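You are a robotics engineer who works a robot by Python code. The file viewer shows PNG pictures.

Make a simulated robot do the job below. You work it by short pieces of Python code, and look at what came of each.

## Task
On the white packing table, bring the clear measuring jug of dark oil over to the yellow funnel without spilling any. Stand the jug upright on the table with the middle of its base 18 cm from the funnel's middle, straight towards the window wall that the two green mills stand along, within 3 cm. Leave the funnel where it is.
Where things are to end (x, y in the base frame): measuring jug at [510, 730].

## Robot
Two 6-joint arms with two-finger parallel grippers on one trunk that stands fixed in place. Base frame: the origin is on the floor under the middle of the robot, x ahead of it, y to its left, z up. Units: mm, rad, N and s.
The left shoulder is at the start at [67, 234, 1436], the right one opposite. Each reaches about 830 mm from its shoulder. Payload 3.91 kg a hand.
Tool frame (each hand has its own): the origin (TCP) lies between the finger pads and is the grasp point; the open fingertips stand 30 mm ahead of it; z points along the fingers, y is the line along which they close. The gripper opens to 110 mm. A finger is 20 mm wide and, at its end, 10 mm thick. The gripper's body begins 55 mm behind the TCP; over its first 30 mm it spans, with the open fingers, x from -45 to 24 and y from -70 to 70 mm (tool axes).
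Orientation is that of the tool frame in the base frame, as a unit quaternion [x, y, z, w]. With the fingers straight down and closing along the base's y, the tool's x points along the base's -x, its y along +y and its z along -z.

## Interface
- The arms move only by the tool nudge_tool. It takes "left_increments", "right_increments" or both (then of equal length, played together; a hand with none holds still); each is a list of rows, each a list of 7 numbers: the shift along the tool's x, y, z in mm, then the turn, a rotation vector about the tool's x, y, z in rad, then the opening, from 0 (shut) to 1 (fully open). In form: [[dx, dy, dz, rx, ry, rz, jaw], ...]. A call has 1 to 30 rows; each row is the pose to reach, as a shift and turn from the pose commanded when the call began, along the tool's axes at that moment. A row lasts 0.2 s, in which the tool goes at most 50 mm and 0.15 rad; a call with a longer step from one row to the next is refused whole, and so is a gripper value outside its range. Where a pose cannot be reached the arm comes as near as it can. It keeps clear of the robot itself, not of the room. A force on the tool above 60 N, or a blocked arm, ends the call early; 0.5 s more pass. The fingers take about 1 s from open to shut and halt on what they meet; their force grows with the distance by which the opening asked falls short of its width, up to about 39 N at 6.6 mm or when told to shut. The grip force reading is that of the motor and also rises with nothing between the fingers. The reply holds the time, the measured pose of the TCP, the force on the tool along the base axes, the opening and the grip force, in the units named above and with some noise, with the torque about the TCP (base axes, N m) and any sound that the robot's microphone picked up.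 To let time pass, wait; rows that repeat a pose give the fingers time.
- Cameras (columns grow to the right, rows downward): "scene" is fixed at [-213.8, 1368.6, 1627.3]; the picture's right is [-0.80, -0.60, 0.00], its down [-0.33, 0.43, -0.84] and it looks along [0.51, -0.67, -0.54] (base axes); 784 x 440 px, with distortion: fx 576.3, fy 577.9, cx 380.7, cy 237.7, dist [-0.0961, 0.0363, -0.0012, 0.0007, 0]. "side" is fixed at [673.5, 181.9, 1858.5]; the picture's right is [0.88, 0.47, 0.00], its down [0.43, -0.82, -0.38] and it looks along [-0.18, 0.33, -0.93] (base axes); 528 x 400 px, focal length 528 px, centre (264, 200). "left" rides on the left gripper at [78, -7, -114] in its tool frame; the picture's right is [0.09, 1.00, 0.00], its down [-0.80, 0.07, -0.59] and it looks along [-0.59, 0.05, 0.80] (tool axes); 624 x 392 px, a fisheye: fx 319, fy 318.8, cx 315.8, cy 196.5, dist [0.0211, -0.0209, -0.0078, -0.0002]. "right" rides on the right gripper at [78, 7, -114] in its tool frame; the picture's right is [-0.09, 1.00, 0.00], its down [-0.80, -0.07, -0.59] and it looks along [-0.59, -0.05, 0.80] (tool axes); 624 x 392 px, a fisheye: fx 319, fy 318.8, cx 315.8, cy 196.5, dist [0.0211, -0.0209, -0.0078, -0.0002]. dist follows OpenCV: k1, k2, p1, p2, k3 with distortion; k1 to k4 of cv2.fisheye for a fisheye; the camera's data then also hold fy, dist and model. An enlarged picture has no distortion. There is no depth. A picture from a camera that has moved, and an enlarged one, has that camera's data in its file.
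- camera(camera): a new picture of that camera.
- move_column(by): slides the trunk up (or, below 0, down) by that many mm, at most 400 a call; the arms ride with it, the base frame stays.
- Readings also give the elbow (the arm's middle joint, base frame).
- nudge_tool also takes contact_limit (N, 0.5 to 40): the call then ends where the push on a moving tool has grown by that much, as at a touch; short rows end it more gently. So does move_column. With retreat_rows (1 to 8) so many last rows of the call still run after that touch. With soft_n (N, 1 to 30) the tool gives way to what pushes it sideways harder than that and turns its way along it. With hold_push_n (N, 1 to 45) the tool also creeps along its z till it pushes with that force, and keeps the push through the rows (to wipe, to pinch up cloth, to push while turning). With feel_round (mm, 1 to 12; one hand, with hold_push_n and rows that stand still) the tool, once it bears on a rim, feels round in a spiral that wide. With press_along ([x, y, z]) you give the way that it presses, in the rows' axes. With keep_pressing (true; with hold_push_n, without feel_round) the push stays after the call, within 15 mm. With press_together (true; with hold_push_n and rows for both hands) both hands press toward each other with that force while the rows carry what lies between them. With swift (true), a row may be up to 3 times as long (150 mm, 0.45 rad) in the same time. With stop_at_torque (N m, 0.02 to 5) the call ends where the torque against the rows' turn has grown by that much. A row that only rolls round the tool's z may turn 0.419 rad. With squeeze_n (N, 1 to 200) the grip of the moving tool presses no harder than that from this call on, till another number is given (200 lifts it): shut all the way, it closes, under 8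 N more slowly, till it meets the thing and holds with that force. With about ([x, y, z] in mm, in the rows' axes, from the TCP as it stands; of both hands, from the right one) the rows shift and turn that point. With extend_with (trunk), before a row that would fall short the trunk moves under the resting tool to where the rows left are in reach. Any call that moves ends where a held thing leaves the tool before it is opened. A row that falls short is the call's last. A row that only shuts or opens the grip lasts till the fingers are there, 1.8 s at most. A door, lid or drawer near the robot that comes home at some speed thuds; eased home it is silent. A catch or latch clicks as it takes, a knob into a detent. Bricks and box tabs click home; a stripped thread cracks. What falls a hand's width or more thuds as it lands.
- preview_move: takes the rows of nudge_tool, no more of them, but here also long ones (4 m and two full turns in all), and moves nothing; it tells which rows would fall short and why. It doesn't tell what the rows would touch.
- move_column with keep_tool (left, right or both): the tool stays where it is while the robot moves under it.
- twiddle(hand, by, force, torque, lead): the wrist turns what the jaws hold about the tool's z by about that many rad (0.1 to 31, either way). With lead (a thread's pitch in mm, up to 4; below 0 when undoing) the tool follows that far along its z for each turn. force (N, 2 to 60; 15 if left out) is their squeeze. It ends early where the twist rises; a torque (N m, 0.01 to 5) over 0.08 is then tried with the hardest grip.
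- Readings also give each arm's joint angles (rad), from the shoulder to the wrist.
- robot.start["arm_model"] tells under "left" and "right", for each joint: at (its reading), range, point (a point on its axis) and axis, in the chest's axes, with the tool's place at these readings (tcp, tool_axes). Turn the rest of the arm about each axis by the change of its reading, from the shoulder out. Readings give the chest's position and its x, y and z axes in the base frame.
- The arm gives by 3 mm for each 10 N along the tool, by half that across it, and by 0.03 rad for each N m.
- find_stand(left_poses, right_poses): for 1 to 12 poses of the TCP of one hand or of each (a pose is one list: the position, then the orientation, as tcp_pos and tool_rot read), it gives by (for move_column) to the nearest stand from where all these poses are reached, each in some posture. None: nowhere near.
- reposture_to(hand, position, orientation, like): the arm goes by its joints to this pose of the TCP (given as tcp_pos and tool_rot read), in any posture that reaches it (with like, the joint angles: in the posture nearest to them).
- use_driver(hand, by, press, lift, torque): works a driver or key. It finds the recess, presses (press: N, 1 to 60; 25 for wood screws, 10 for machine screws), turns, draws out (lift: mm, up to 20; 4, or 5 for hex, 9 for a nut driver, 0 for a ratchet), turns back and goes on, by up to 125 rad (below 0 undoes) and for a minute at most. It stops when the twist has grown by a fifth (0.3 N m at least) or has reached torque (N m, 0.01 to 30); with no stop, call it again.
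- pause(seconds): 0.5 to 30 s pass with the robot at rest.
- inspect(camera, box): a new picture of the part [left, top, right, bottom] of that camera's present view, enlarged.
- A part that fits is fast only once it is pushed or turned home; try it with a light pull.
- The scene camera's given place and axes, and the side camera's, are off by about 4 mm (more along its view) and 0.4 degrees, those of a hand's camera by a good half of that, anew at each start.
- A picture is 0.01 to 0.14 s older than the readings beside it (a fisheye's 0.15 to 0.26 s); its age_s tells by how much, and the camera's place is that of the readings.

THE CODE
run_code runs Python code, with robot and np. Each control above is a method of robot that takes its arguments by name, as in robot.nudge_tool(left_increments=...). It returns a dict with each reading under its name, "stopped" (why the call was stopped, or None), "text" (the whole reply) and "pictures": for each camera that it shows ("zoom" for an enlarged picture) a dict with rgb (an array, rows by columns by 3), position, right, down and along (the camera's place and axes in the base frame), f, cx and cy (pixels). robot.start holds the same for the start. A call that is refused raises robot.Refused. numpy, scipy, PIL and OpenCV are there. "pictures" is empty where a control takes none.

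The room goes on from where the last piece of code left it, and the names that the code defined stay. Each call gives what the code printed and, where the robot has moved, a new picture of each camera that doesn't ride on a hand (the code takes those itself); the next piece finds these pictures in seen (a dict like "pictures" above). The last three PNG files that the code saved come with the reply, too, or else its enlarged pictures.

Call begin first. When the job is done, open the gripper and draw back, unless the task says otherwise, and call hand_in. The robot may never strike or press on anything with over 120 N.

Request:
begin()

```text
The code runs in /workdir/runs/start0.
t: 0.0
left_tcp_pos: [194.2, 589.7, 1028.1]
left_tool_rot: [0.001, 1.0, 0.0, -0.001]
left_force: [-0.8, -0.5, -0.1]
left_wrist_torque: [0.01, -0.01, 0.01]
left_grip_width: 110.2
left_grasp_force: 0.0
left_joint angles: [-0.873, 1.504, 0.0, 1.796, 1.386, -0.747, 0.045]
left_elbow: [-5.1, 577.8, 1437.4]
right_tcp_pos: [599.7, 20.2, 1159.5]
right_tool_rot: [0.001, 1.0, -0.001, 0.001]
right_force: [-0.5, -0.1, 0.6]
right_wrist_torque: [-0.01, -0.02, 0.03]
right_grip_width: 109.9
right_grasp_force: 0.0
right_joint angles: [0.962, -0.307, 0.0, 1.101, -0.093, -2.021, 0.412]
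right_elbow: [348.9, -91.0, 1244.8]
trunk travel left (down, up): [-925.0, 15.0]
chest position: [3.8, 3.9, 1428.7]
chest axes: [[1.0, 0.0, -0.003], [0.0, 1.0, -0.003], [0.003, 0.003, 1.0]]
at 0 s; pictures: scene, side
```

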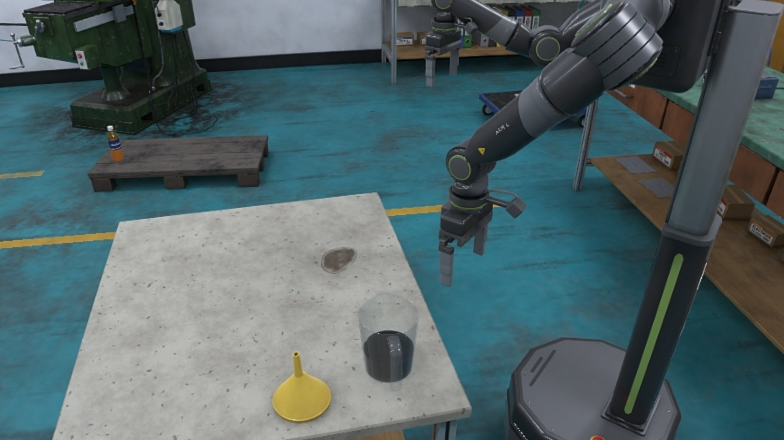

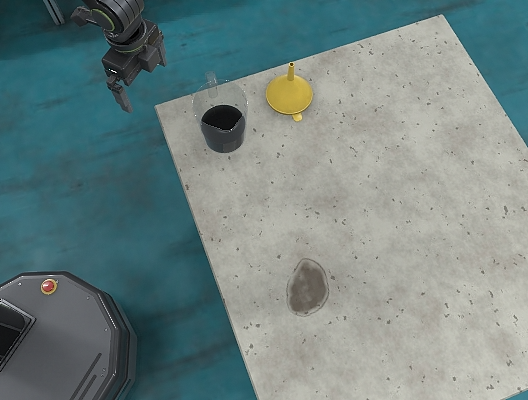

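```python
print(robot.start.keys())
for k,v in robot.start['pictures'].items():
    print(k,{a:b for a,b in v.items() if a!='rgb'})
print(robot.start['arm_model'])
r=robot.inspect(camera='scene',box=[250,270,450,440])
print({a:b for a,b in r['pictures']['zoom'].items() if a!='rgb'})
zs=r['pictures']['zoom']
r=robot.inspect(camera='side',box=[170,40,330,170])
zd=r['pictures']['zoom']
print({a:b for a,b in r['pictures']['zoom'].items() if a!='rgb'})
```

```text
dict_keys(['stopped', 'text', 't', 'left_tcp_pos', 'left_tool_rot', 'left_force', 'left_wrist_torque', 'left_grip_width', 'left_grasp_force', 'left_joint angles', 'left_elbow', 'right_tcp_pos', 'right_tool_rot', 'right_force', 'right_wrist_torque', 'right_grip_width', 'right_grasp_force', 'right_joint angles', 'right_elbow', 'trunk travel left (down, up)', 'chest position', 'chest axes', 'pictures', 'arm_model'])
scene {'position': array([-213.8, 1368.6, 1627.3]), 'right': array([-0.7985, -0.6019,  0.    ]), 'down': array([-0.3271,  0.4339, -0.8395]), 'along': array([ 0.5053, -0.6704, -0.5434]), 'f': 576.3, 'cx': 380.7, 'cy': 237.7, 'fy': 577.9, 'dist': array([-0.0961,  0.0363, -0.0012,  0.0007,  0.    ]), 'model': 'radial', 'age_s': 0.047}
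right {'position': array([ 521.4,   27.6, 1273.5]), 'right': array([ 8.94e-02,  9.96e-01, -6.00e-04]), 'down': array([ 0.8006, -0.0715,  0.5948]), 'along': array([ 0.5924, -0.0537, -0.8038]), 'f': 319.0, 'cx': 315.8, 'cy': 196.5, 'fy': 318.8, 'dist': array([ 0.0211, -0.0209, -0.0078, -0.0002]), 'model': 'fisheye', 'age_s': 0.187}
left {'position': array([ 117.3,  582.5, 1142.7]), 'right': array([-0.0891,  0.996 , -0.0027]), 'down': array([0.8025, 0.0734, 0.5921]), 'along': array([ 0.59  ,  0.0506, -0.8059]), 'f': 319.0, 'cx': 315.8, 'cy': 196.5, 'fy': 318.8, 'dist': array([ 0.0211, -0.0209, -0.0078, -0.0002]), 'model': 'fisheye', 'age_s': 0.204}
side {'position': array([ 673.5,  181.9, 1858.5]), 'right': array([0.8831, 0.4691, 0.    ]), 'down': array([ 0.4348, -0.8185, -0.3756]), 'along': array([-0.1762,  0.3317, -0.9268]), 'f': 527.5, 'cx': 264.0, 'cy': 200.0, 'age_s': 0.02}
{'left': {'at': [-0.87266, 1.50482, 0.0, 1.79525, 1.38597, -0.74665, 0.04608], 'range': [[-1.15192, 2.96706], [-0.40143, 2.56563], [0.0, 0.0], [0.03491, 2.51327], [-2.86234, 2.86234], [-2.00713, 2.00713], [-3.00197, 3.00197]], 'point': [[75.7, 160.7, 0.9], [62.4, 229.2, 7.1], [37.4, 331.1, 11.6], [-8.0, 572.6, 7.6], [53.5, 589.7, -62.7], [187.9, 584.0, -206.8], [188.2, 584.2, -261.8]], 'axis': [[0.0007, -0.9682, -0.2503], [0.645, 0.1917, -0.7397], [0.0, 0.0, 0.0], [-0.7261, -0.148, -0.6715], [-0.6818, 0.029, 0.7309], [-0.0462, -0.9989, -0.0036], [-0.0046, -0.0033, 1.0]], 'slides': [False, False, False, False, False, False, False], 'tcp': [188.8, 584.6, -396.8], 'tool_axes': [[-1.0, 0.0002, -0.0046], [0.0002, 1.0, 0.0033], [0.0046, 0.0033, -1.0]]}, 'right': {'at': [0.9622, -0.3077, 0.0, 1.10218, -0.09163, -2.02109, 0.41137], 'range': [[-1.15192, 2.96706], [-0.40143, 2.56563], [0.0, 0.0], [0.03491, 2.51327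], [-2.86234, 2.86234], [-2.00713, 2.00713], [-3.00197, 3.00197]], 'point': [[75.7, -169.3, -0.1], [89.9, -237.4, 6.9], [163.2, -196.0, -55.8], [345.6, -95.3, -186.3], [429.3, -56.9, -163.2], [591.6, 13.5, -76.2], [591.9, 13.8, -131.2]], 'axis': [[-0.0007, -0.9696, 0.2445], [-0.5693, -0.2006, -0.7973], [0.0, 0.0, 0.0], [0.4345, -0.8967, -0.0846], [0.8232, 0.3572, 0.4413], [0.3992, -0.9169, -0.0025], [0.0052, 0.005, -1.0]], 'slides': [False, False, False, False, False, False, False], 'tcp': [592.6, 14.4, -266.2], 'tool_axes': [[-1.0, 0.0007, -0.0052], [0.0006, 1.0, 0.005], [0.0052, 0.005, -1.0]]}}
{'position': array([-213.8, 1368.6, 1627.3]), 'right': array([-0.7985, -0.6019,  0.    ]), 'down': array([-0.3271,  0.4339, -0.8395]), 'along': array([ 0.5053, -0.6704, -0.5434]), 'f': 1475.8, 'cx': 472.5, 'cy': -82.8, 'age_s': 0.047}
{'position': array([ 673.5,  181.9, 1858.5]), 'right': array([0.8831, 0.4691, 0.    ]), 'down': array([ 0.4348, -0.8185, -0.3756]), 'along': array([-0.1762,  0.3317, -0.9268]), 'f': 1623.2, 'cx': 307.1, 'cy': 492.3, 'age_s': 0.02}
at 0 s; pictures: 002_zoom.png, 003_zoom.png
```

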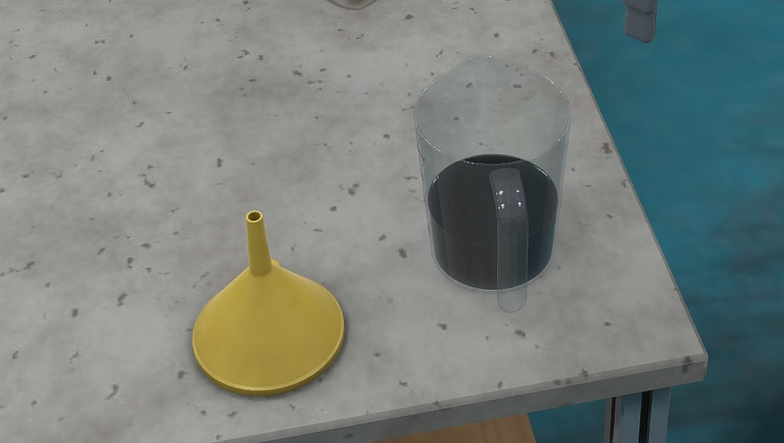

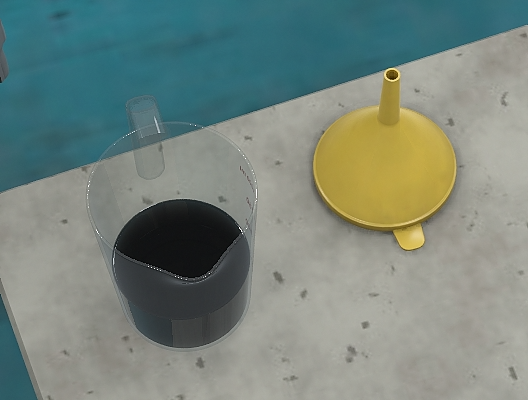

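```python
import cv2
from PIL import Image
from scipy.spatial.transform import Rotation as R
from scipy.optimize import least_squares
def ray(p,u,v):
    f=p['f'];fy=p.get('fy',f)
    K=np.array([[f,0,p['cx']],[0,fy,p['cy']],[0,0,1.]])
    pt=np.array([[[u,v]]],float)
    m=p.get('model')
    if m=='fisheye': x,y=cv2.fisheye.undistortPoints(pt,K,np.array(p['dist']))[0,0]
    elif m=='radial': x,y=cv2.undistortPoints(pt,K,np.array(p['dist']))[0,0]
    else: x,y=(u-p['cx'])/f,(v-p['cy'])/fy
    d=x*np.array(p['right'])+y*np.array(p['down'])+np.array(p['along'])
    return np.array(p['position'],float),d/np.linalg.norm(d)
def proj(p,X):
    X=np.atleast_2d(np.array(X,float))-p['position']
    c=np.stack([X@p['right'],X@p['down'],X@p['along']],1)
    f=p['f'];fy=p.get('fy',f)
    K=np.array([[f,0,p['cx']],[0,fy,p['cy']],[0,0,1.]])
    m=p.get('model')
    if m=='fisheye': return cv2.fisheye.projectPoints(c[None],np.zeros(3),np.zeros(3),K,np.array(p['dist']))[0][0]
    if m=='radial': return cv2.projectPoints(c,np.zeros(3),np.zeros(3),K,np.array(p['dist']))[0][:,0]
    return np.stack([c[:,0]/c[:,2]*f+p['cx'],c[:,1]/c[:,2]*fy+p['cy']],1)
def tri(*obs):
    A=np.zeros((3,3));b=np.zeros(3);rs=[]
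    for p,u,v in obs:
        o,d=ray(p,u,v);M=np.eye(3)-np.outer(d,d);A+=M;b+=M@o;rs.append((o,M))
    X=np.linalg.solve(A,b)
    return X.round(1),[round(float(np.linalg.norm(M@(X-o))),1) for o,M in rs]
def onz(p,u,v,z):
    o,d=ray(p,u,v);return (o+d*(z-o[2])/d[2]).round(1)
S=robot.start['pictures']['scene'];D=robot.start['pictures']['side']
print('corner',tri((S,471,408),(D,156,105)))
print('funnel tip',tri((zs,254,216),(zd,392,75)))
print('stain',tri((S,338,260),(D,308,287)))
print('spout',tri((zs,474,54),(zd,190,279)))
print('handle top',tri((zs,505,170),(zd,146,127)))
print('handle bottom',tri((zs,513,310),(zd,150,178)))
Image.fromarray(robot.start['pictures']['left']['rgb']).resize((1248,784)).save('l.png')
r=robot.inspect(camera='scene',box=[340,280,440,390]); zs2=r['pictures']['zoom']
r=robot.inspect(camera='side',box=[180,60,270,160]); zd2=r['pictures']['zoom']
Image.fromarray(zs2['rgb']).save('a.png');Image.fromarray(zd2['rgb']).save('b.png')
```

```text
corner (array([103.9, 671.6, 750.3]), [9.0, 9.0])
funnel tip (array([381.7, 849.8, 872.8]), [6.6, 6.6])
stain (array([633.9, 442.6, 748.8]), [6.4, 6.4])
spout (array([346.2, 626.1, 895.2]), [1.5, 1.5])
handle top (array([253.4, 718.3, 890.3]), [5.3, 5.3])
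handle bottom (array([230.4, 740.3, 778.5]), [7.0, 7.0])
at 0 s; pictures: l.png, a.png, b.png
```

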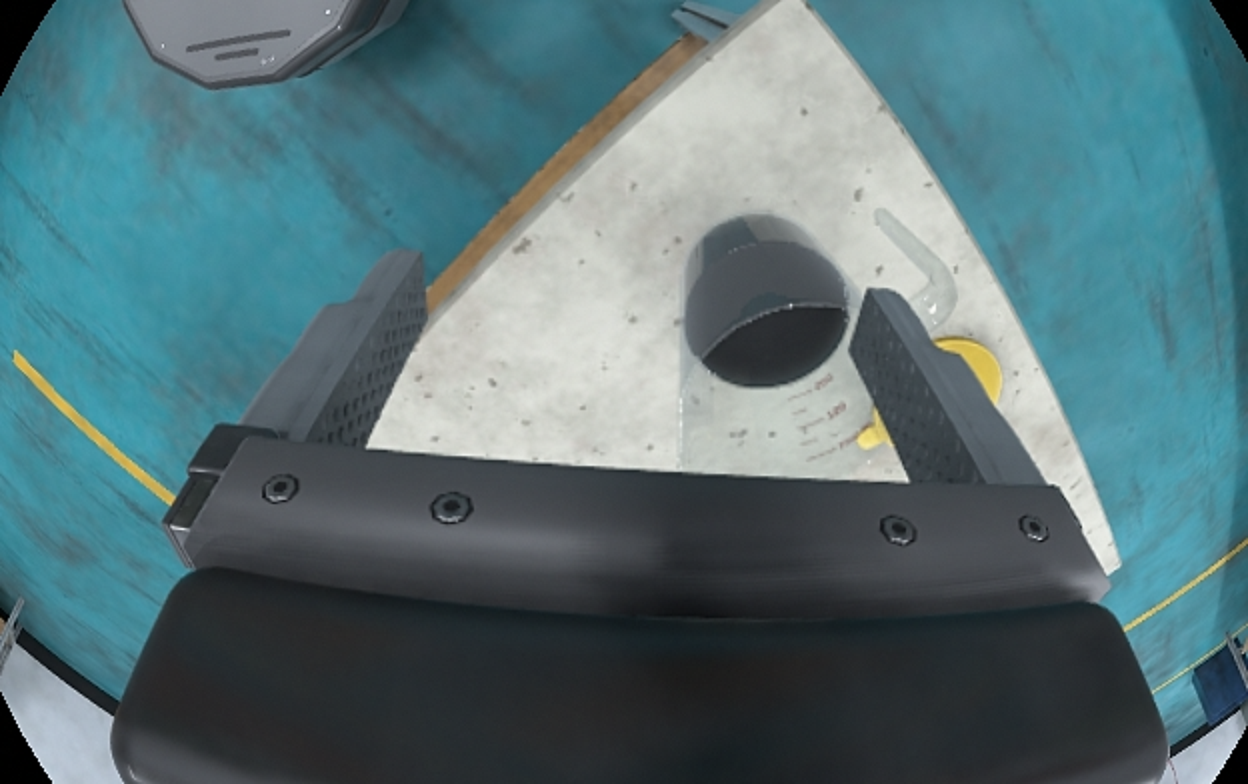

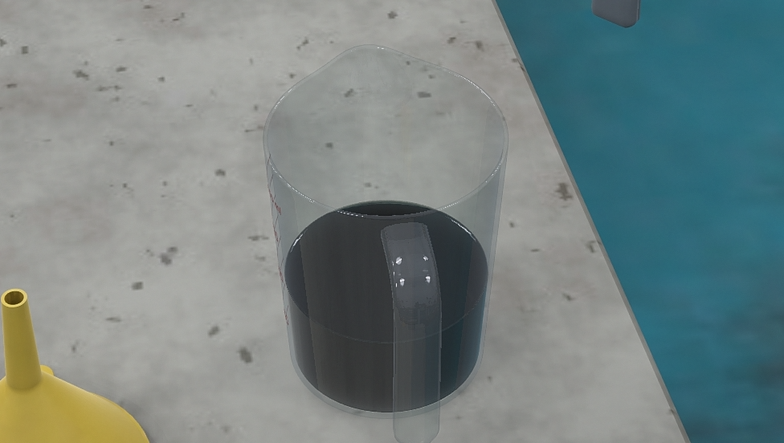

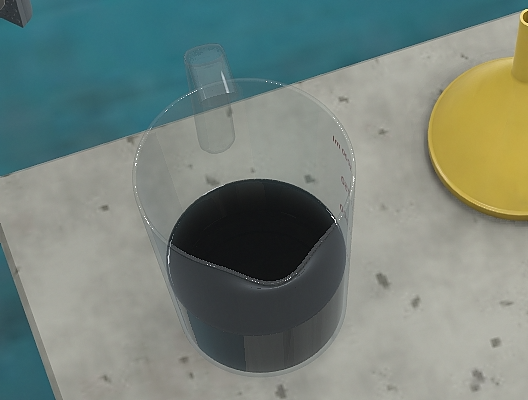

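```python
for uv in [(471,408),(377,192),(119,222),(60,425),(330,430)]: print('S',uv,onz(S,*uv,750))
for uv in [(156,105),(442,15),(257,398),(527,145)]: print('D',uv,onz(D,*uv,750))
def fitc(p,pts,z):
    P=np.array([onz(p,u,v,z)[:2] for u,v in pts])
    s=least_squares(lambda q:np.hypot(*(P-q[:2]).T)-q[2],[*P.mean(0),50])
    return s.x.round(1),np.abs(s.fun).max().round(1)
rimS=[(264,140),(272,172),(300,198),(345,214),(390,217),(440,208),(485,182),(507,140),(495,103),(465,80),(275,103)]
rimD=[(133,175),(142,135),(170,100),(205,83),(240,79),(290,88),(330,115),(350,150),(355,180),(345,212),(140,208),(165,240)]
for z in (880,890,900,910,920): print(z,fitc(zs2,rimS,z),fitc(zd2,rimD,z))
baseS=[(291,355),(305,385),(335,405),(375,414),(450,400),(472,378),(482,350)]
baseD=[(183,335),(200,358),(230,373),(260,376),(295,368),(325,347),(340,320)]
print('base',fitc(zs2,baseS,750),fitc(zd2,baseD,750))
oilS=[(285,272),(300,232),(340,207),(385,200),(440,210),(475,238),(488,272),(385,343),(320,325),(450,327)]
oilD=[(168,255),(180,215),(215,188),(255,179),(300,188),(335,218),(346,255),(260,334),(200,316),(320,312)]
for z in (800,810,820,830): print('oil',z,fitc(zs2,oilS,z),fitc(zd2,oilD,z))
funS=[(193,342),(205,372),(235,391),(265,395),(305,385),(335,358),(345,328)]
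funD=[(314,168),(322,198),(350,224),(380,231),(425,222),(449,197),(457,168)]
print('funnel',fitc(zs,funS,752),fitc(zd,funD,752))
```

```text
S (471, 408) [ 97.2 665.2 750. ]
S (377, 192) [772.6  79.6 750. ]
S (119, 222) [1277.   688.4  750. ]
S (60, 425) [ 695.7 1181.9  750. ]
S (330, 430) [281.2 869.  750. ]
D (156, 105) [111.9 676.1 750. ]
D (442, 15) [ 630.7 1265.3  750. ]
D (257, 398) [647.8 200.8 750. ]
D (527, 145) [946.7 994.8 750. ]
880 (array([302.7, 659.2,  60.4]), np.float64(1.4)) (array([296.4, 687.7,  59.8]), np.float64(1.7))
890 (array([295.8, 668.7,  59.6]), np.float64(1.3)) (array([300.3, 682.5,  59.2]), np.float64(1.6))
900 (array([288.8, 678.2,  58.8]), np.float64(1.3)) (array([304.2, 677.3,  58.6]), np.float64(1.7))
910 (array([281.9, 687.7,  58. ]), np.float64(1.3)) (array([308. , 672.2,  58. ]), np.float64(1.6))
920 (array([275. , 697.2,  57.2]), np.float64(1.2)) (array([311.9, 667. ,  57.4]), np.float64(1.6))
base (array([293. , 668.9,  50.4]), np.float64(0.9)) (array([299.8, 680.6,  50.2]), np.float64(0.5))
oil 800 (array([294.9, 666.7,  52. ]), np.float64(0.6)) (array([300.6, 683.7,  51.3]), np.float64(1.2))
oil 810 (array([288.8, 675.3,  51.3]), np.float64(0.6)) (array([304.2, 679. ,  50.8]), np.float64(1.2))
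oil 820 (array([282.6, 683.7,  50.7]), np.float64(0.6)) (array([307.7, 674.2,  50.3]), np.float64(1.2))
oil 830 (array([276.5, 692.2,  50.1]), np.float64(0.5)) (array([311.2, 669.5,  49.9]), np.float64(1.2))
funnel (array([372.7, 846.7,  57.1]), np.float64(0.5)) (array([387.6, 853. ,  57.1]), np.float64(0.7))
at 0 s; pictures: none, as the robot has not moved
```

```python
def down(yaw):  # fingers down, turned by yaw about base z from the start orientation
    return R.from_euler('z',yaw)*R.from_quat([0,1,0,0])
def state():
    return robot.pause(seconds=0.5)
q=down(np.radians(-48)).as_quat().tolist()
q2=down(np.radians(-10)).as_quat().tolist()
poses=[[237,743,850]+q,[237,743,1000]+q,[450,797,850]+q,[450,797,1000]+q,[421,746,850]+q2]
print(robot.find_stand(left_poses=poses)['text'])
r=robot.inspect(camera='left',box=[330,80,520,250])
```

```text
by: None
at 0 s; pictures: scene, side, 007_zoom.png
```

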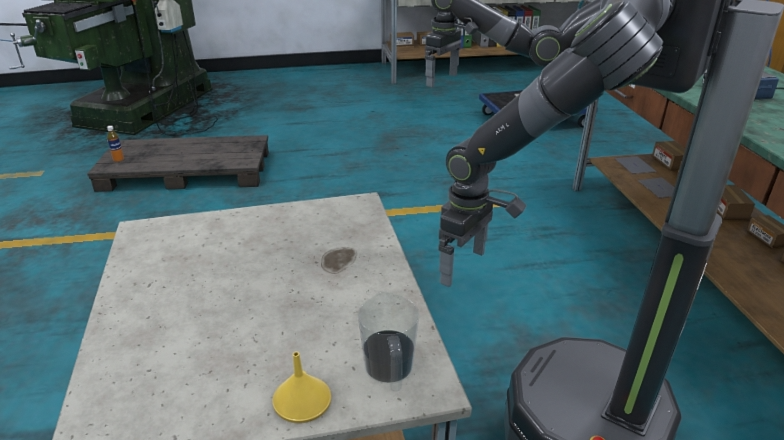

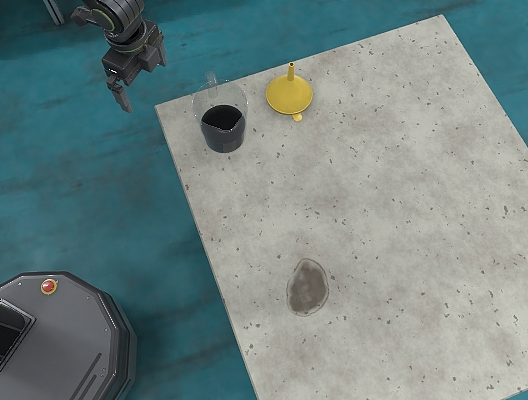

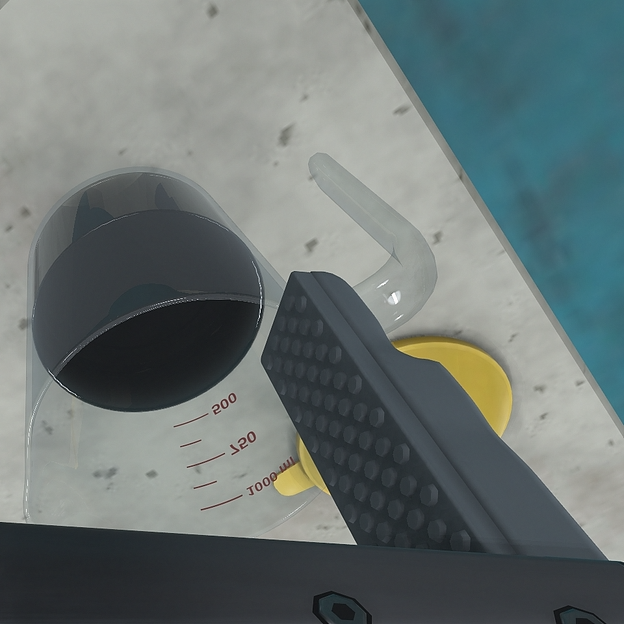

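```python
def hp(c,yawdeg,z,rad=90):
    Rr=down(np.radians(yawdeg)); x=Rr.apply([1,0,0])
    return [float(c[0]+rad*x[0]),float(c[1]+rad*x[1]),float(z)]+Rr.as_quat().tolist()
C0=(297,676);C1=(510,730)
for name,ps in [('g',[hp(C0,-48,850)]),('g+',[hp(C0,-48,850),hp(C0,-48,960)])]+[(f't{a}',[hp(C1,a,850),hp(C1,a,960)]) for a in (-20,0,20,45)]+[(f'all{a}',[hp(C0,-48,850),hp(C0,-48,960),hp(C1,a,850),hp(C1,a,960)]) for a in (0,20,45)]:
    print(name,np.round(ps[-1][:3]),robot.find_stand(left_poses=ps)['text'].splitlines()[0])
```

```text
g [237. 743. 850.] by: -200.0
g+ [237. 743. 960.] by: None
t-20 [425. 761. 960.] by: None
t0 [420. 730. 960.] by: None
t20 [425. 699. 960.] by: -300.0
t45 [446. 666. 960.] by: -300.0
all0 [420. 730. 960.] by: None
all20 [425. 699. 960.] by: None
all45 [446. 666. 960.] by: None
at 0 s; pictures: scene, side
```

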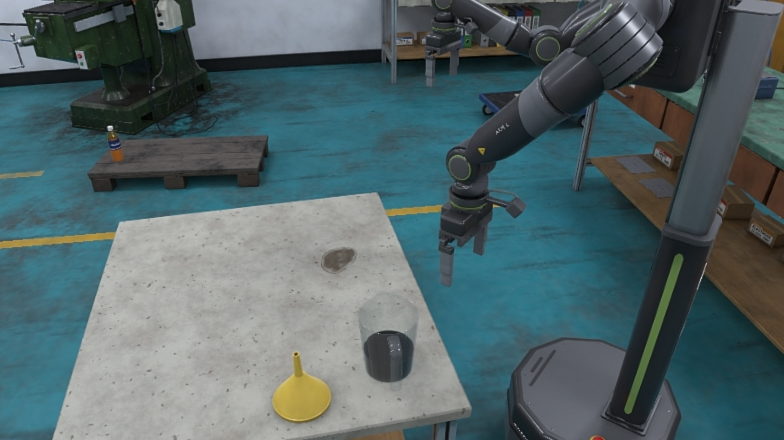

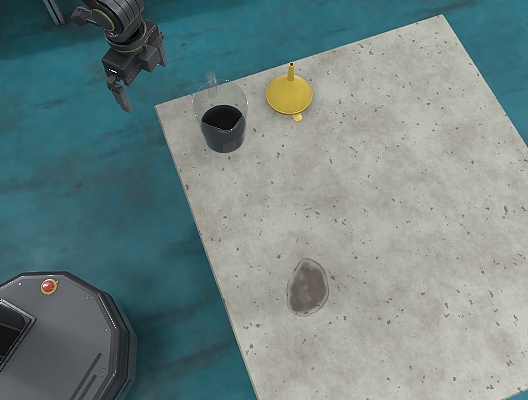

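```python
AM=robot.start['arm_model']['left']
at=np.array(AM['at']);rng=np.array(AM['range']);PT=np.array(AM['point']);AX=np.array(AM['axis'])
T0=np.array(AM['tcp']);R0=np.array(AM['tool_axes']).T
idx=[0,1,3,4,5,6]
def fk(q):
    Rm=np.eye(3);t=np.zeros(3);pts=[]
    for i in range(7):
        pts.append(Rm@PT[i]+t)
        if i==2: continue
        Ri=R.from_rotvec(AX[i]/np.linalg.norm(AX[i])*(q[i]-at[i])).as_matrix()
        t=t+Rm@(PT[i]-Ri@PT[i]);Rm=Rm@Ri
    return Rm@T0+t,Rm@R0,np.array(pts)
CH=np.array(robot.start['chest position']);CA=np.array(robot.start['chest axes']).T
def ik(pose,dz,q0):
    p=CA.T@(np.array(pose[:3])-CH-[0,0,dz]);Rt=CA.T@R.from_quat(pose[3:]).as_matrix()
    def f(x):
        q=np.zeros(7);q[idx]=x;a,b,_=fk(q)
        return np.r_[a-p,200*R.from_matrix(b@Rt.T).as_rotvec()]
    s=least_squares(f,np.clip(np.array(q0)[idx],rng[idx,0]+1e-3,rng[idx,1]-1e-3),bounds=(rng[idx,0],rng[idx,1]),max_nfev=60)
    q=np.zeros(7);q[idx]=s.x
    return q,np.linalg.norm(s.fun)
np.set_printoptions(suppress=True,precision=2,linewidth=150)
for name,ps in [('g',hp(C0,-48,850)),('g+',hp(C0,-48,940)),('t0',hp(C1,0,850)),('t20',hp(C1,20,850)),('t45',hp(C1,45,850))]:
    for dz in (0,-100,-150,-200,-250,-300,-400):
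        q,e=ik(ps,dz,at);print(name,dz,q,round(e,1))
```

```text
g 0 [ 0.22  0.89  0.    0.12  1.21 -0.91 -2.03] 13.8
g -100 [-0.13  1.09  0.    0.79  1.31 -1.14 -1.62] 0.0
g -150 [-0.26  1.21  0.    0.98  1.42 -1.16 -1.51] 0.0
g -200 [-0.39  1.35  0.    1.1   1.58 -1.15 -1.45] 0.0
g -250 [-0.56  1.54  0.    1.19  1.8  -1.07 -1.43] 0.0
g -300 [-0.99  1.87  0.    1.2   2.39 -0.87 -1.64] 4.6
g -400 [-0.72  1.87  0.    0.96  2.28 -1.34 -1.66] 40.4
g+ 0 [-0.11  1.06  0.    0.75  1.29 -1.13 -1.65] 0.0
g+ -100 [-0.36  1.32  0.    1.08  1.54 -1.15 -1.46] 0.0
g+ -150 [-0.52  1.5   0.    1.17  1.75 -1.09 -1.43] 0.0
g+ -200 [-0.94  1.83  0.    1.22  2.29 -0.87 -1.59] 0.0
g+ -250 [-0.89  1.87  0.    1.1   2.36 -1.07 -1.65] 22.1
g+ -300 [-0.75  1.87  0.    0.98  2.29 -1.3  -1.66] 38.0
g+ -400 [-0.36  1.87  0.    0.78  2.05 -1.72 -1.67] 50.7
t0 0 [ 0.5   0.8   0.    0.12  0.87 -0.84 -0.91] 58.2
t0 -100 [ 0.61  0.91  0.    0.12  0.84 -1.1  -0.93] 17.3
t0 -150 [ 0.67  0.96  0.    0.12  0.81 -1.22 -0.93] 1.6
t0 -200 [ 0.47  1.04  0.    0.55  0.92 -1.44 -0.73] 0.0
t0 -250 [ 0.43  1.12  0.    0.72  0.99 -1.55 -0.64] 0.0
t0 -300 [ 0.43  1.2   0.    0.81  1.04 -1.65 -0.59] 0.0
t0 -400 [ 0.52  1.32  0.    0.88  1.08 -1.83 -0.56] 0.0
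t20 0 [ 0.52  0.77  0.    0.12  0.84 -0.87 -0.53] 43.2
t20 -100 [ 0.63  0.88  0.    0.12  0.81 -1.14 -0.54] 2.1
t20 -150 [ 0.42  0.96  0.    0.6   0.89 -1.37 -0.32] 0.0
t20 -200 [ 0.36  1.04  0.    0.79  0.96 -1.49 -0.22] 0.0
t20 -250 [ 0.34  1.12  0.    0.91  1.03 -1.58 -0.15] 0.0
t20 -300 [ 0.35  1.2   0.    0.99  1.1  -1.67 -0.11] 0.0
t20 -400 [ 0.44  1.33  0.    1.05  1.17 -1.84 -0.07] 0.0
t45 0 [ 0.56  0.73  0.    0.12  0.79 -0.89 -0.03] 34.5
t45 -100 [ 0.5   0.84  0.    0.46  0.8  -1.26  0.11] 0.0
t45 -150 [ 0.4   0.92  0.    0.74  0.86 -1.42  0.24] 0.0
t45 -200 [ 0.36  1.    0.    0.9   0.93 -1.53  0.32] 0.0
t45 -250 [ 0.35  1.08  0.    1.01  0.99 -1.62  0.38] 0.0
t45 -300 [ 0.37  1.16  0.    1.08  1.06 -1.71  0.43] 0.0
t45 -400 [ 0.47  1.28  0.    1.14  1.14 -1.88  0.47] 0.0
at 0 s; pictures: none, as the robot has not moved
```

```python
last=robot.start
def cur(r=None):
    r=r or last
    return np.array(r['left_tcp_pos'],float),R.from_quat(r['left_tool_rot'])
def mkrows(pose,jaw,n=None,step=20,rstep=0.07,smooth=True,frm=None):
    p0,r0=frm or cur()
    dp=r0.inv().apply(np.array(pose[:3])-p0);rv=(r0.inv()*R.from_quat(pose[3:])).as_rotvec()
    if n is None: n=int(min(30,max(3,np.ceil(1.5*max(np.linalg.norm(dp)/step,np.linalg.norm(rv)/rstep)))))
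    s=np.arange(1,n+1)/n
    if smooth: s=s*s*(3-2*s)
    return [[*map(float,dp*k),*map(float,rv*k),jaw] for k in s]
def show(r):
    print('t',r['t'],'stop',r['stopped'],'pos',r['left_tcp_pos'],'eul',(R.from_quat(r['left_tool_rot'])*R.from_quat([0,1,0,0]).inv()).as_euler('xyz',degrees=True),'F',r['left_force'],'M',r['left_wrist_torque'],'w',r['left_grip_width'],r['left_grasp_force'],'q',r['left_joint angles'],'chest',r['chest position'])
def go(pose,jaw,n=None,step=20,rstep=0.07,**kw):
    global last
    last=robot.nudge_tool(left_increments=mkrows(pose,jaw,n,step,rstep),**kw);show(last);return last
def shot(name='l.png',sc=2):
    p=robot.camera(camera='left')['pictures']['left']
    Image.fromarray(p['rgb']).resize((624*sc,392*sc),Image.LANCZOS).save(name);return p
P=hp(C0,-48,1030,rad=110)
print(robot.preview_move(left_increments=mkrows(P,1.0))['text'])
go(P,1.0)
print(last['text'])
L1=shot()
```

```text
every row is in reach
t 4.6 stop None pos [222.8, 756.8, 1030.3] eul [  0.35  -0.22 -47.65] F [-0.4, -1.0, -0.3] M [0.02, 0.0, -0.02] w 110.2 0.0 q [-0.393, 1.318, 0.0, 1.035, 1.581, -1.121, -1.52] chest [4.0, 4.4, 1428.7]
t: 4.6
left_tcp_pos: [222.8, 756.8, 1030.3]
left_tool_rot: [0.404, 0.915, 0.002, 0.003]
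left_force: [-0.4, -1.0, -0.3]
left_wrist_torque: [0.02, 0.0, -0.02]
left_grip_width: 110.2
left_grasp_force: 0.0
left_joint angles: [-0.393, 1.318, 0.0, 1.035, 1.581, -1.121, -1.52]
left_elbow: [27.3, 571.8, 1347.6]
right_tcp_pos: [599.7, 20.3, 1159.6]
right_tool_rot: [0.001, 1.0, -0.001, 0.0]
right_force: [1.0, 0.0, 0.1]
right_wrist_torque: [0.0, 0.0, 0.03]
right_grip_width: 109.9
right_grasp_force: 0.1
right_joint angles: [0.962, -0.307, 0.0, 1.103, -0.093, -2.023, 0.412]
right_elbow: [348.9, -91.0, 1244.8]
left joints allow a turn about the tool's z of: [1.396, -4.538]
trunk travel left (down, up): [-925.0, 15.0]
chest position: [4.0, 4.4, 1428.7]
chest axes: [[1.0, 0.0, -0.0031], [0.0, 1.0, -0.0033], [0.0031, 0.0033, 1.0]]
at 5 s; pictures: scene, side, l.png
```

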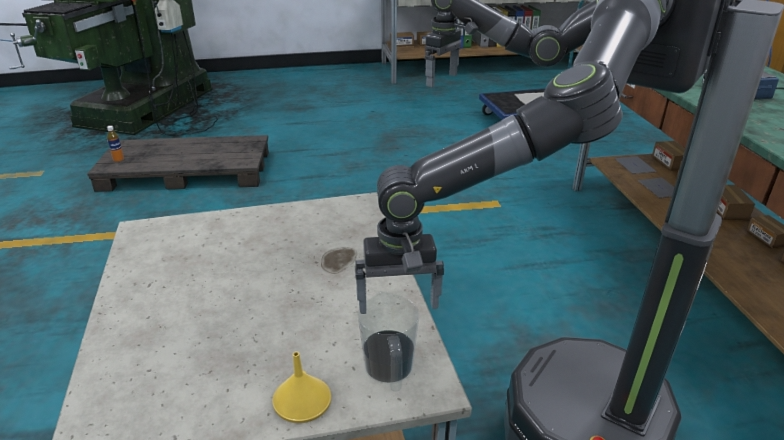

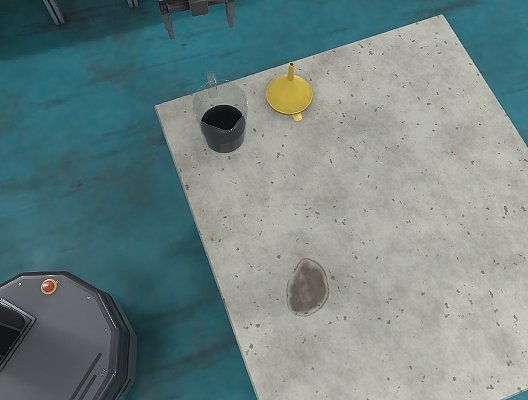

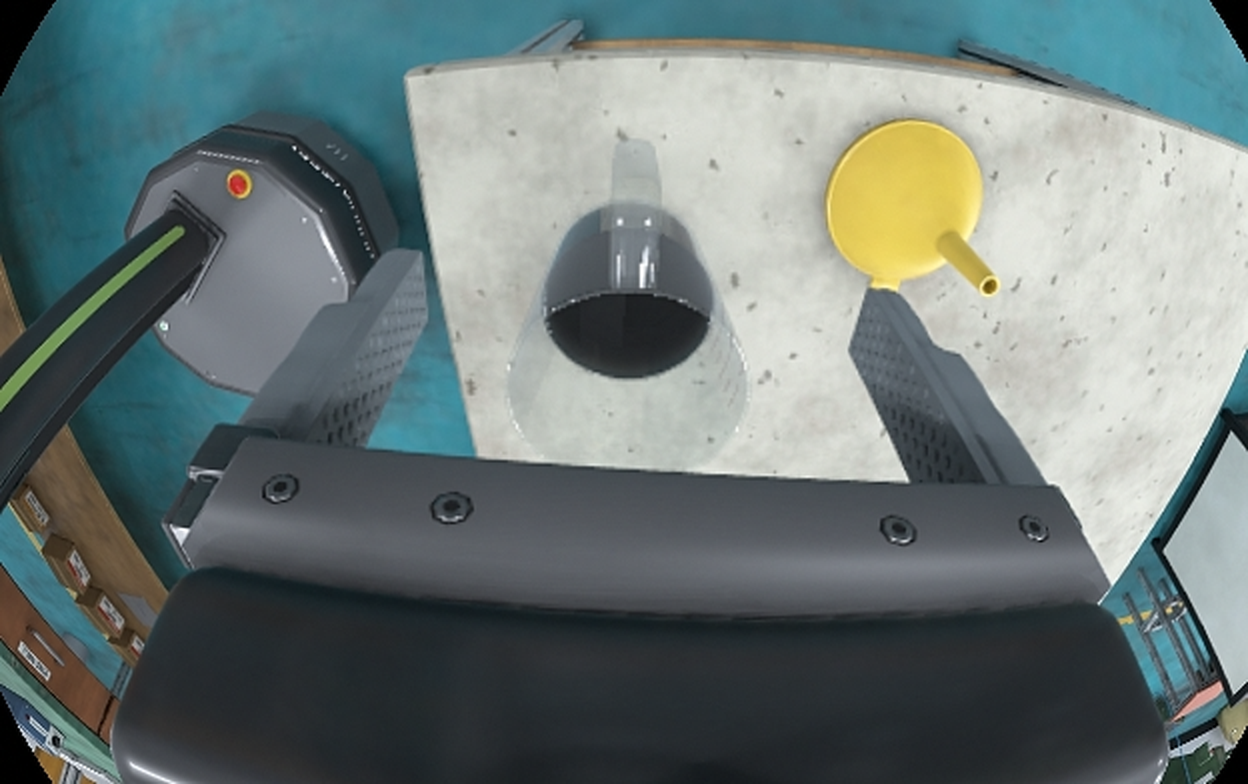

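```python
Z1=robot.inspect(camera='left',box=[235,55,395,245])['pictures']['zoom']
Image.fromarray(Z1['rgb']).save('z1.png')
last=robot.move_column(by=-80);show(last)
Z2=robot.inspect(camera='left',box=[215,60,415,245])['pictures']['zoom']
Image.fromarray(Z2['rgb']).save('z2.png')
L2=shot()
```

```text
t 6.2 stop None pos [221.9, 756.5, 952.4] eul [  0.35  -0.22 -47.65] F [0.3, 0.1, 0.9] M [-0.01, 0.0, 0.01] w 110.2 0.0 q [-0.396, 1.321, 0.0, 1.037, 1.587, -1.121, -1.52] chest [5.2, 3.7, 1350.5]
at 6 s; pictures: scene, side, z1.png, z2.png, l.png
```

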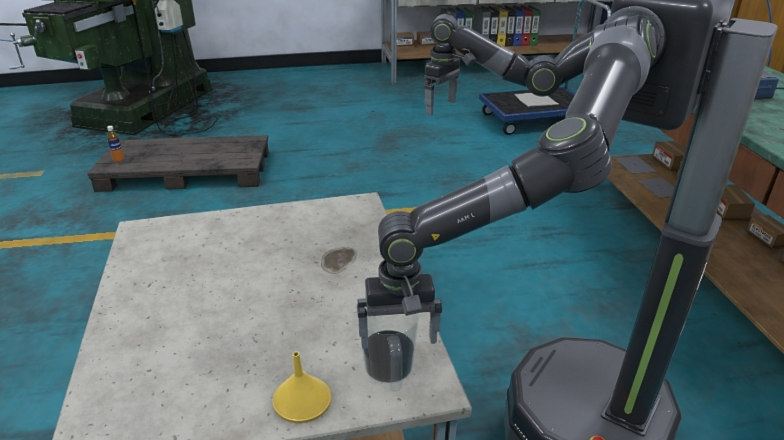

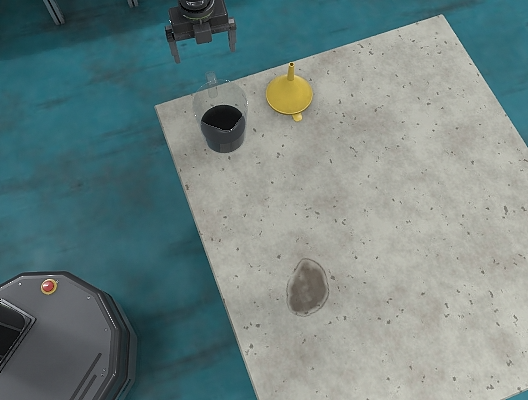

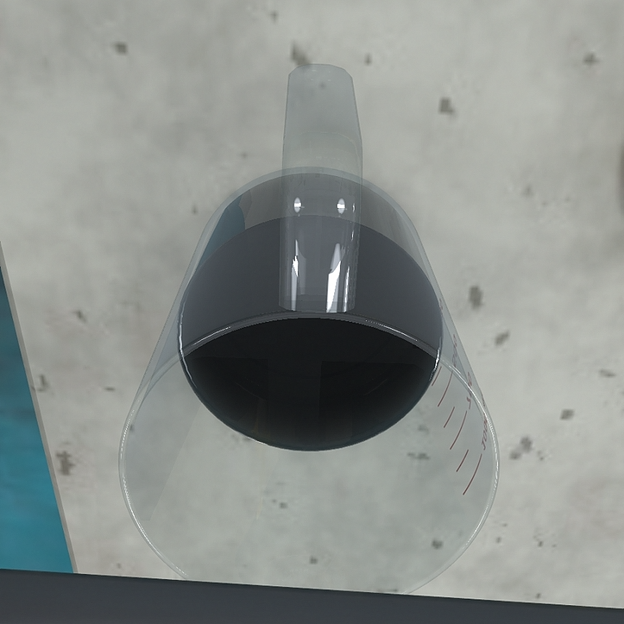

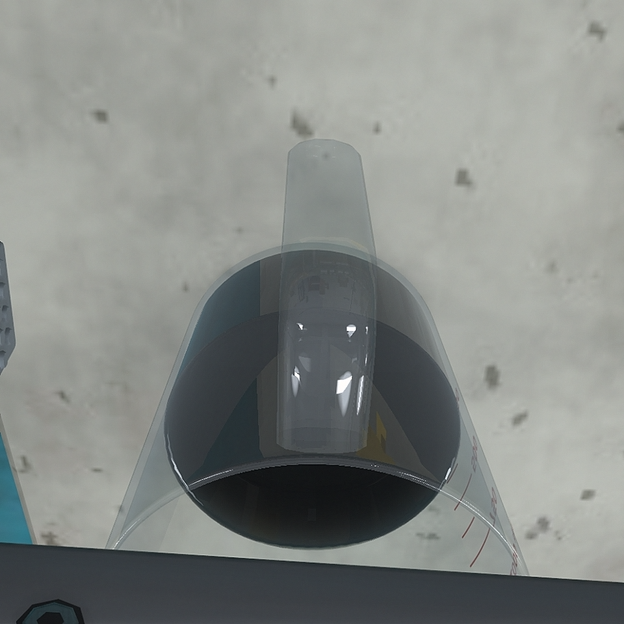

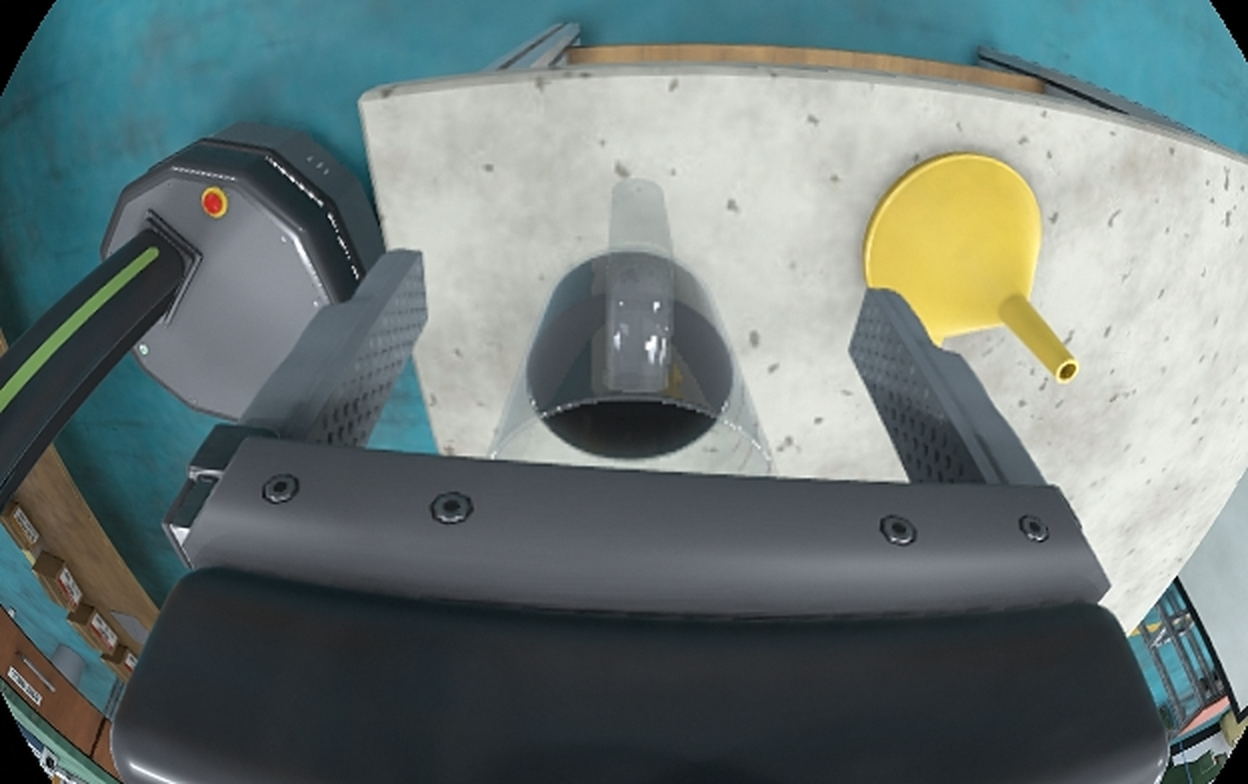

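```python
L0=robot.start['pictures']['left']
h=lambda u,v:((u+.5)/2-.5,(v+.5)/2-.5)
print('speck1',tri((L0,*h(859,194)),(Z1,299,55),(Z2,301,124)))
print('speck2',tri((L0,*h(804,111)),(Z1,121,47),(Z2,100,116)))
print('hbottom',tri((L0,*h(879,212)),(Z1,320,70),(Z2,324,148)))
print('funnel tip',tri((L0,*h(0,0)),(L1,*h(989,286)),(L2,*h(1067,370)))if 0 else tri((L1,*h(989,286)),(L2,*h(1067,370)),(zd,392,75),(zs,254,216)))
rim1=[(119,465),(135,410),(185,355),(250,324),(315,316),(380,325),(440,360),(485,415),(498,470),(480,535),(440,575),(140,535),(180,575)]
rim2=[(115,545),(150,512),(190,486),(250,467),(320,461),(390,470),(445,491),(490,528),(515,565)]
rim0=[h(*p) for p in [(682,400),(702,361),(745,320),(790,305),(845,308),(683,440)]]
for z in (890,895,900,905,910): print(z,fitc(Z1,rim1,z),fitc(Z2,rim2,z),fitc(L0,rim0,z))
b1=[(205,228),(235,192),(275,171),(315,166),(360,174),(400,200),(420,230)]
print('base',fitc(Z1,b1,750))
f1=[h(*p) for p in [(827,205),(840,155),(875,126),(910,119),(950,130),(977,165),(983,200),(850,262)]]
print('funnel',fitc(L1,f1,752))
for z in (880,885,890,895): print('attach',z,onz(Z1,280,308,z),onz(Z1,353,311,z),onz(Z2,277,445,z),onz(Z2,366,452,z))
```

```text
speck1 (array([229.7, 740.3, 752.9]), [1.9, 0.4, 1.8])
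speck2 (array([181.8, 692.4, 752.4]), [2.3, 0.3, 2.0])
hbottom (array([233.8, 746.4, 777.9]), [3.5, 0.7, 2.8])
funnel tip (array([382.2, 852.8, 876.4]), [3.4, 3.3, 5.1, 9.5])
890 (array([306.5, 674.8,  61.9]), np.float64(0.7)) (array([306.6, 675.8,  60.1]), np.float64(0.5)) (array([305.6, 685.5,  62.4]), np.float64(1.2))
895 (array([303.7, 677.4,  60.7]), np.float64(0.7)) (array([302.6, 679.5,  58.4]), np.float64(0.5)) (array([301.8, 683.4,  61.1]), np.float64(1.1))
900 (array([300.8, 680.1,  59.4]), np.float64(0.7)) (array([298.6, 683.2,  56.7]), np.float64(0.5)) (array([298.1, 681.4,  59.9]), np.float64(1.1))
905 (array([298.1, 682.7,  58.2]), np.float64(0.7)) (array([294.5, 687.1,  54.9]), np.float64(0.5)) (array([294.4, 679.4,  58.7]), np.float64(1.1))
910 (array([295.2, 685.3,  57. ]), np.float64(0.7)) (array([290.4, 690.8,  53.2]), np.float64(0.4)) (array([290.6, 677.3,  57.4]), np.float64(1.1))
base (array([303.4, 678.7,  52.1]), np.float64(0.3))
funnel (array([387.1, 856.1,  58.9]), np.float64(1.4))
attach 880 [256.9 708.7 880. ] [272.6 724.2 880. ] [258.7 708.4 880. ] [275.7 723.5 880. ]
attach 885 [255.2 710.6 885. ] [270.6 725.8 885. ] [256.1 711.1 885. ] [272.7 725.8 885. ]
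attach 890 [253.4 712.5 890. ] [268.5 727.4 890. ] [253.6 713.7 890. ] [269.7 728.1 890. ]
attach 895 [251.6 714.4 895. ] [266.4 729.  895. ] [251.1 716.4 895. ] [266.7 730.3 895. ]
at 6 s; pictures: none, as the robot has not moved
```

```python
C0=np.array([301,681.]);yaw0=-44.3
u=down(np.radians(yaw0)).apply([1,0,0]);tn=down(np.radians(yaw0)).apply([0,1,0]);c3=np.r_[C0,0]
def onplane(p,a,b,off=0):
    o,d=ray(p,a,b);X=o+d*((c3-o)@tn+off)/(d@tn);return round((X-c3)@u,1),round(X[2],1)
for p in [(881,216),(905,245),(928,269),(941,290),(936,308),(925,322)]: print(p,onplane(L0,*h(*p)))
def overlay(p,pts,name,sc=1,crop=None):
    im=np.array(Image.fromarray(p['rgb']).resize((p['rgb'].shape[1]*sc,p['rgb'].shape[0]*sc),Image.LANCZOS))
    for a,b in proj(p,pts): cv2.circle(im,(int((a+.5)*sc),int((b+.5)*sc)),2,(255,0,0),-1)
    im=Image.fromarray(im)
    if crop: im=im.crop([c*sc for c in crop])
    im.save(name)
pts=[c3+u*95+tn*s+[0,0,z] for z in range(780,871,10) for s in (-11,11)]+[np.r_[C0+59*np.array([np.cos(a),np.sin(a)]),899] for a in np.linspace(0,6.28,30)]
overlay(L0,pts,'o0.png',5,[330,80,520,250]);overlay(Z2,pts,'o2.png')
```

```text
(881, 216) (np.float64(96.0), np.float64(778.8))
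(905, 245) (np.float64(95.0), np.float64(823.1))
(928, 269) (np.float64(95.8), np.float64(855.8))
(941, 290) (np.float64(93.9), np.float64(877.4))
(936, 308) (np.float64(86.1), np.float64(887.3))
(925, 322) (np.float64(77.5), np.float64(891.7))
at 6 s; pictures: o0.png, o2.png
```

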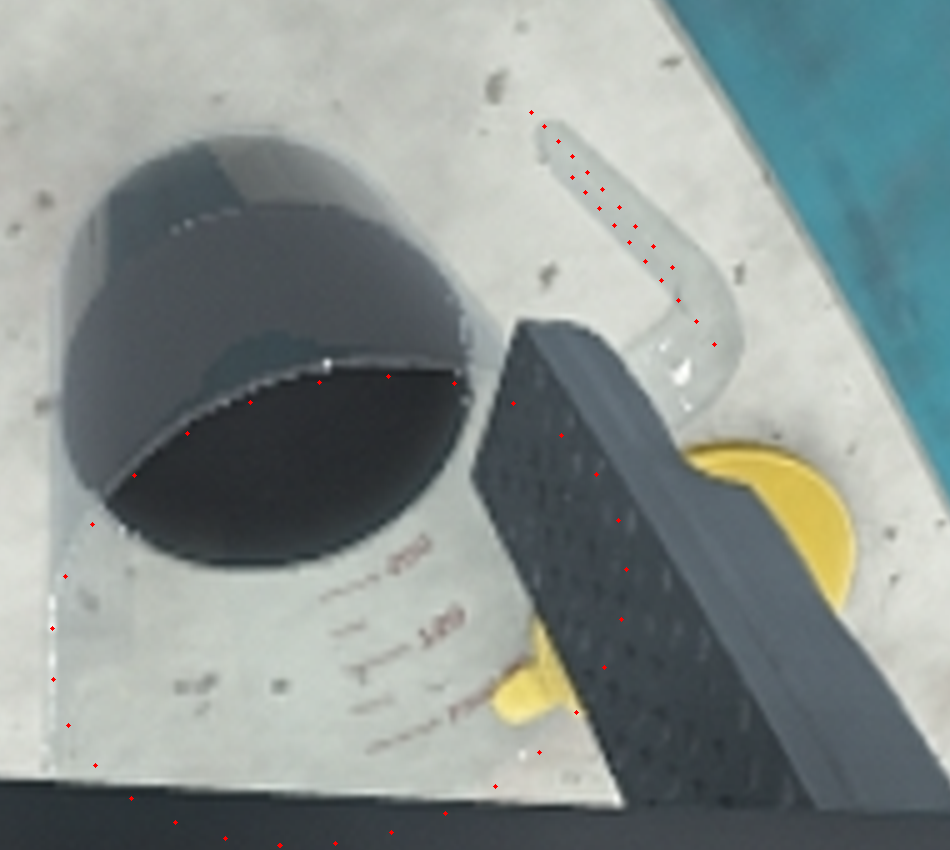

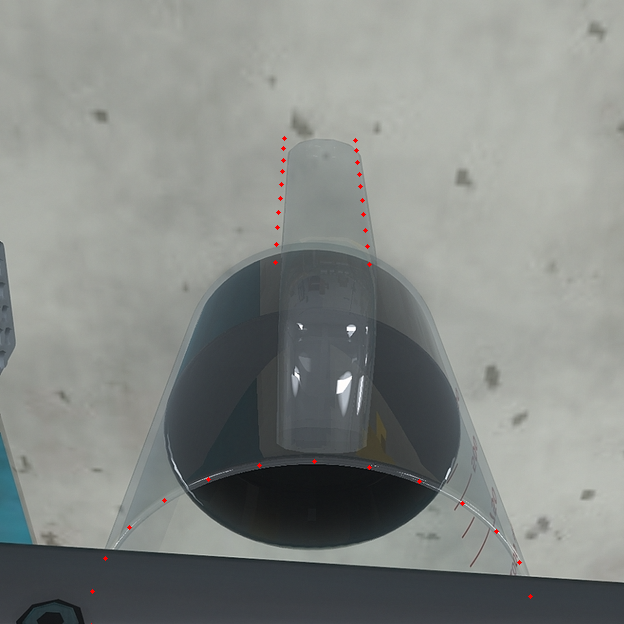

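```python
go(hp(C0,yaw0,955,rad=93),0.55,n=8)
last=robot.move_column(by=-80,contact_limit=6);show(last)
L3=shot()
Image.fromarray(robot.inspect(camera='scene',box=[330,270,470,400])['pictures']['zoom']['rgb']).save('a.png')
Image.fromarray(robot.inspect(camera='side',box=[160,30,280,160])['pictures']['zoom']['rgb']).save('b.png')
```

```text
t 8.0 stop None pos [235.0, 747.4, 954.7] eul [ -0.62  -0.   -44.41] F [0.1, 0.4, -0.6] M [0.02, 0.01, 0.03] w 60.2 0.0 q [-0.375, 1.321, 0.0, 1.077, 1.55, -1.148, -1.403] chest [5.4, 3.9, 1350.5]
t 13.5 stop None pos [234.1, 746.4, 873.8] eul [ -0.62  -0.   -44.41] F [1.2, 0.6, 0.3] M [0.01, -0.02, 0.0] w 60.2 0.0 q [-0.367, 1.312, 0.0, 1.07, 1.539, -1.152, -1.407] chest [4.8, 4.2, 1270.7]
at 14 s; pictures: scene, side, l.png, a.png, b.png
```

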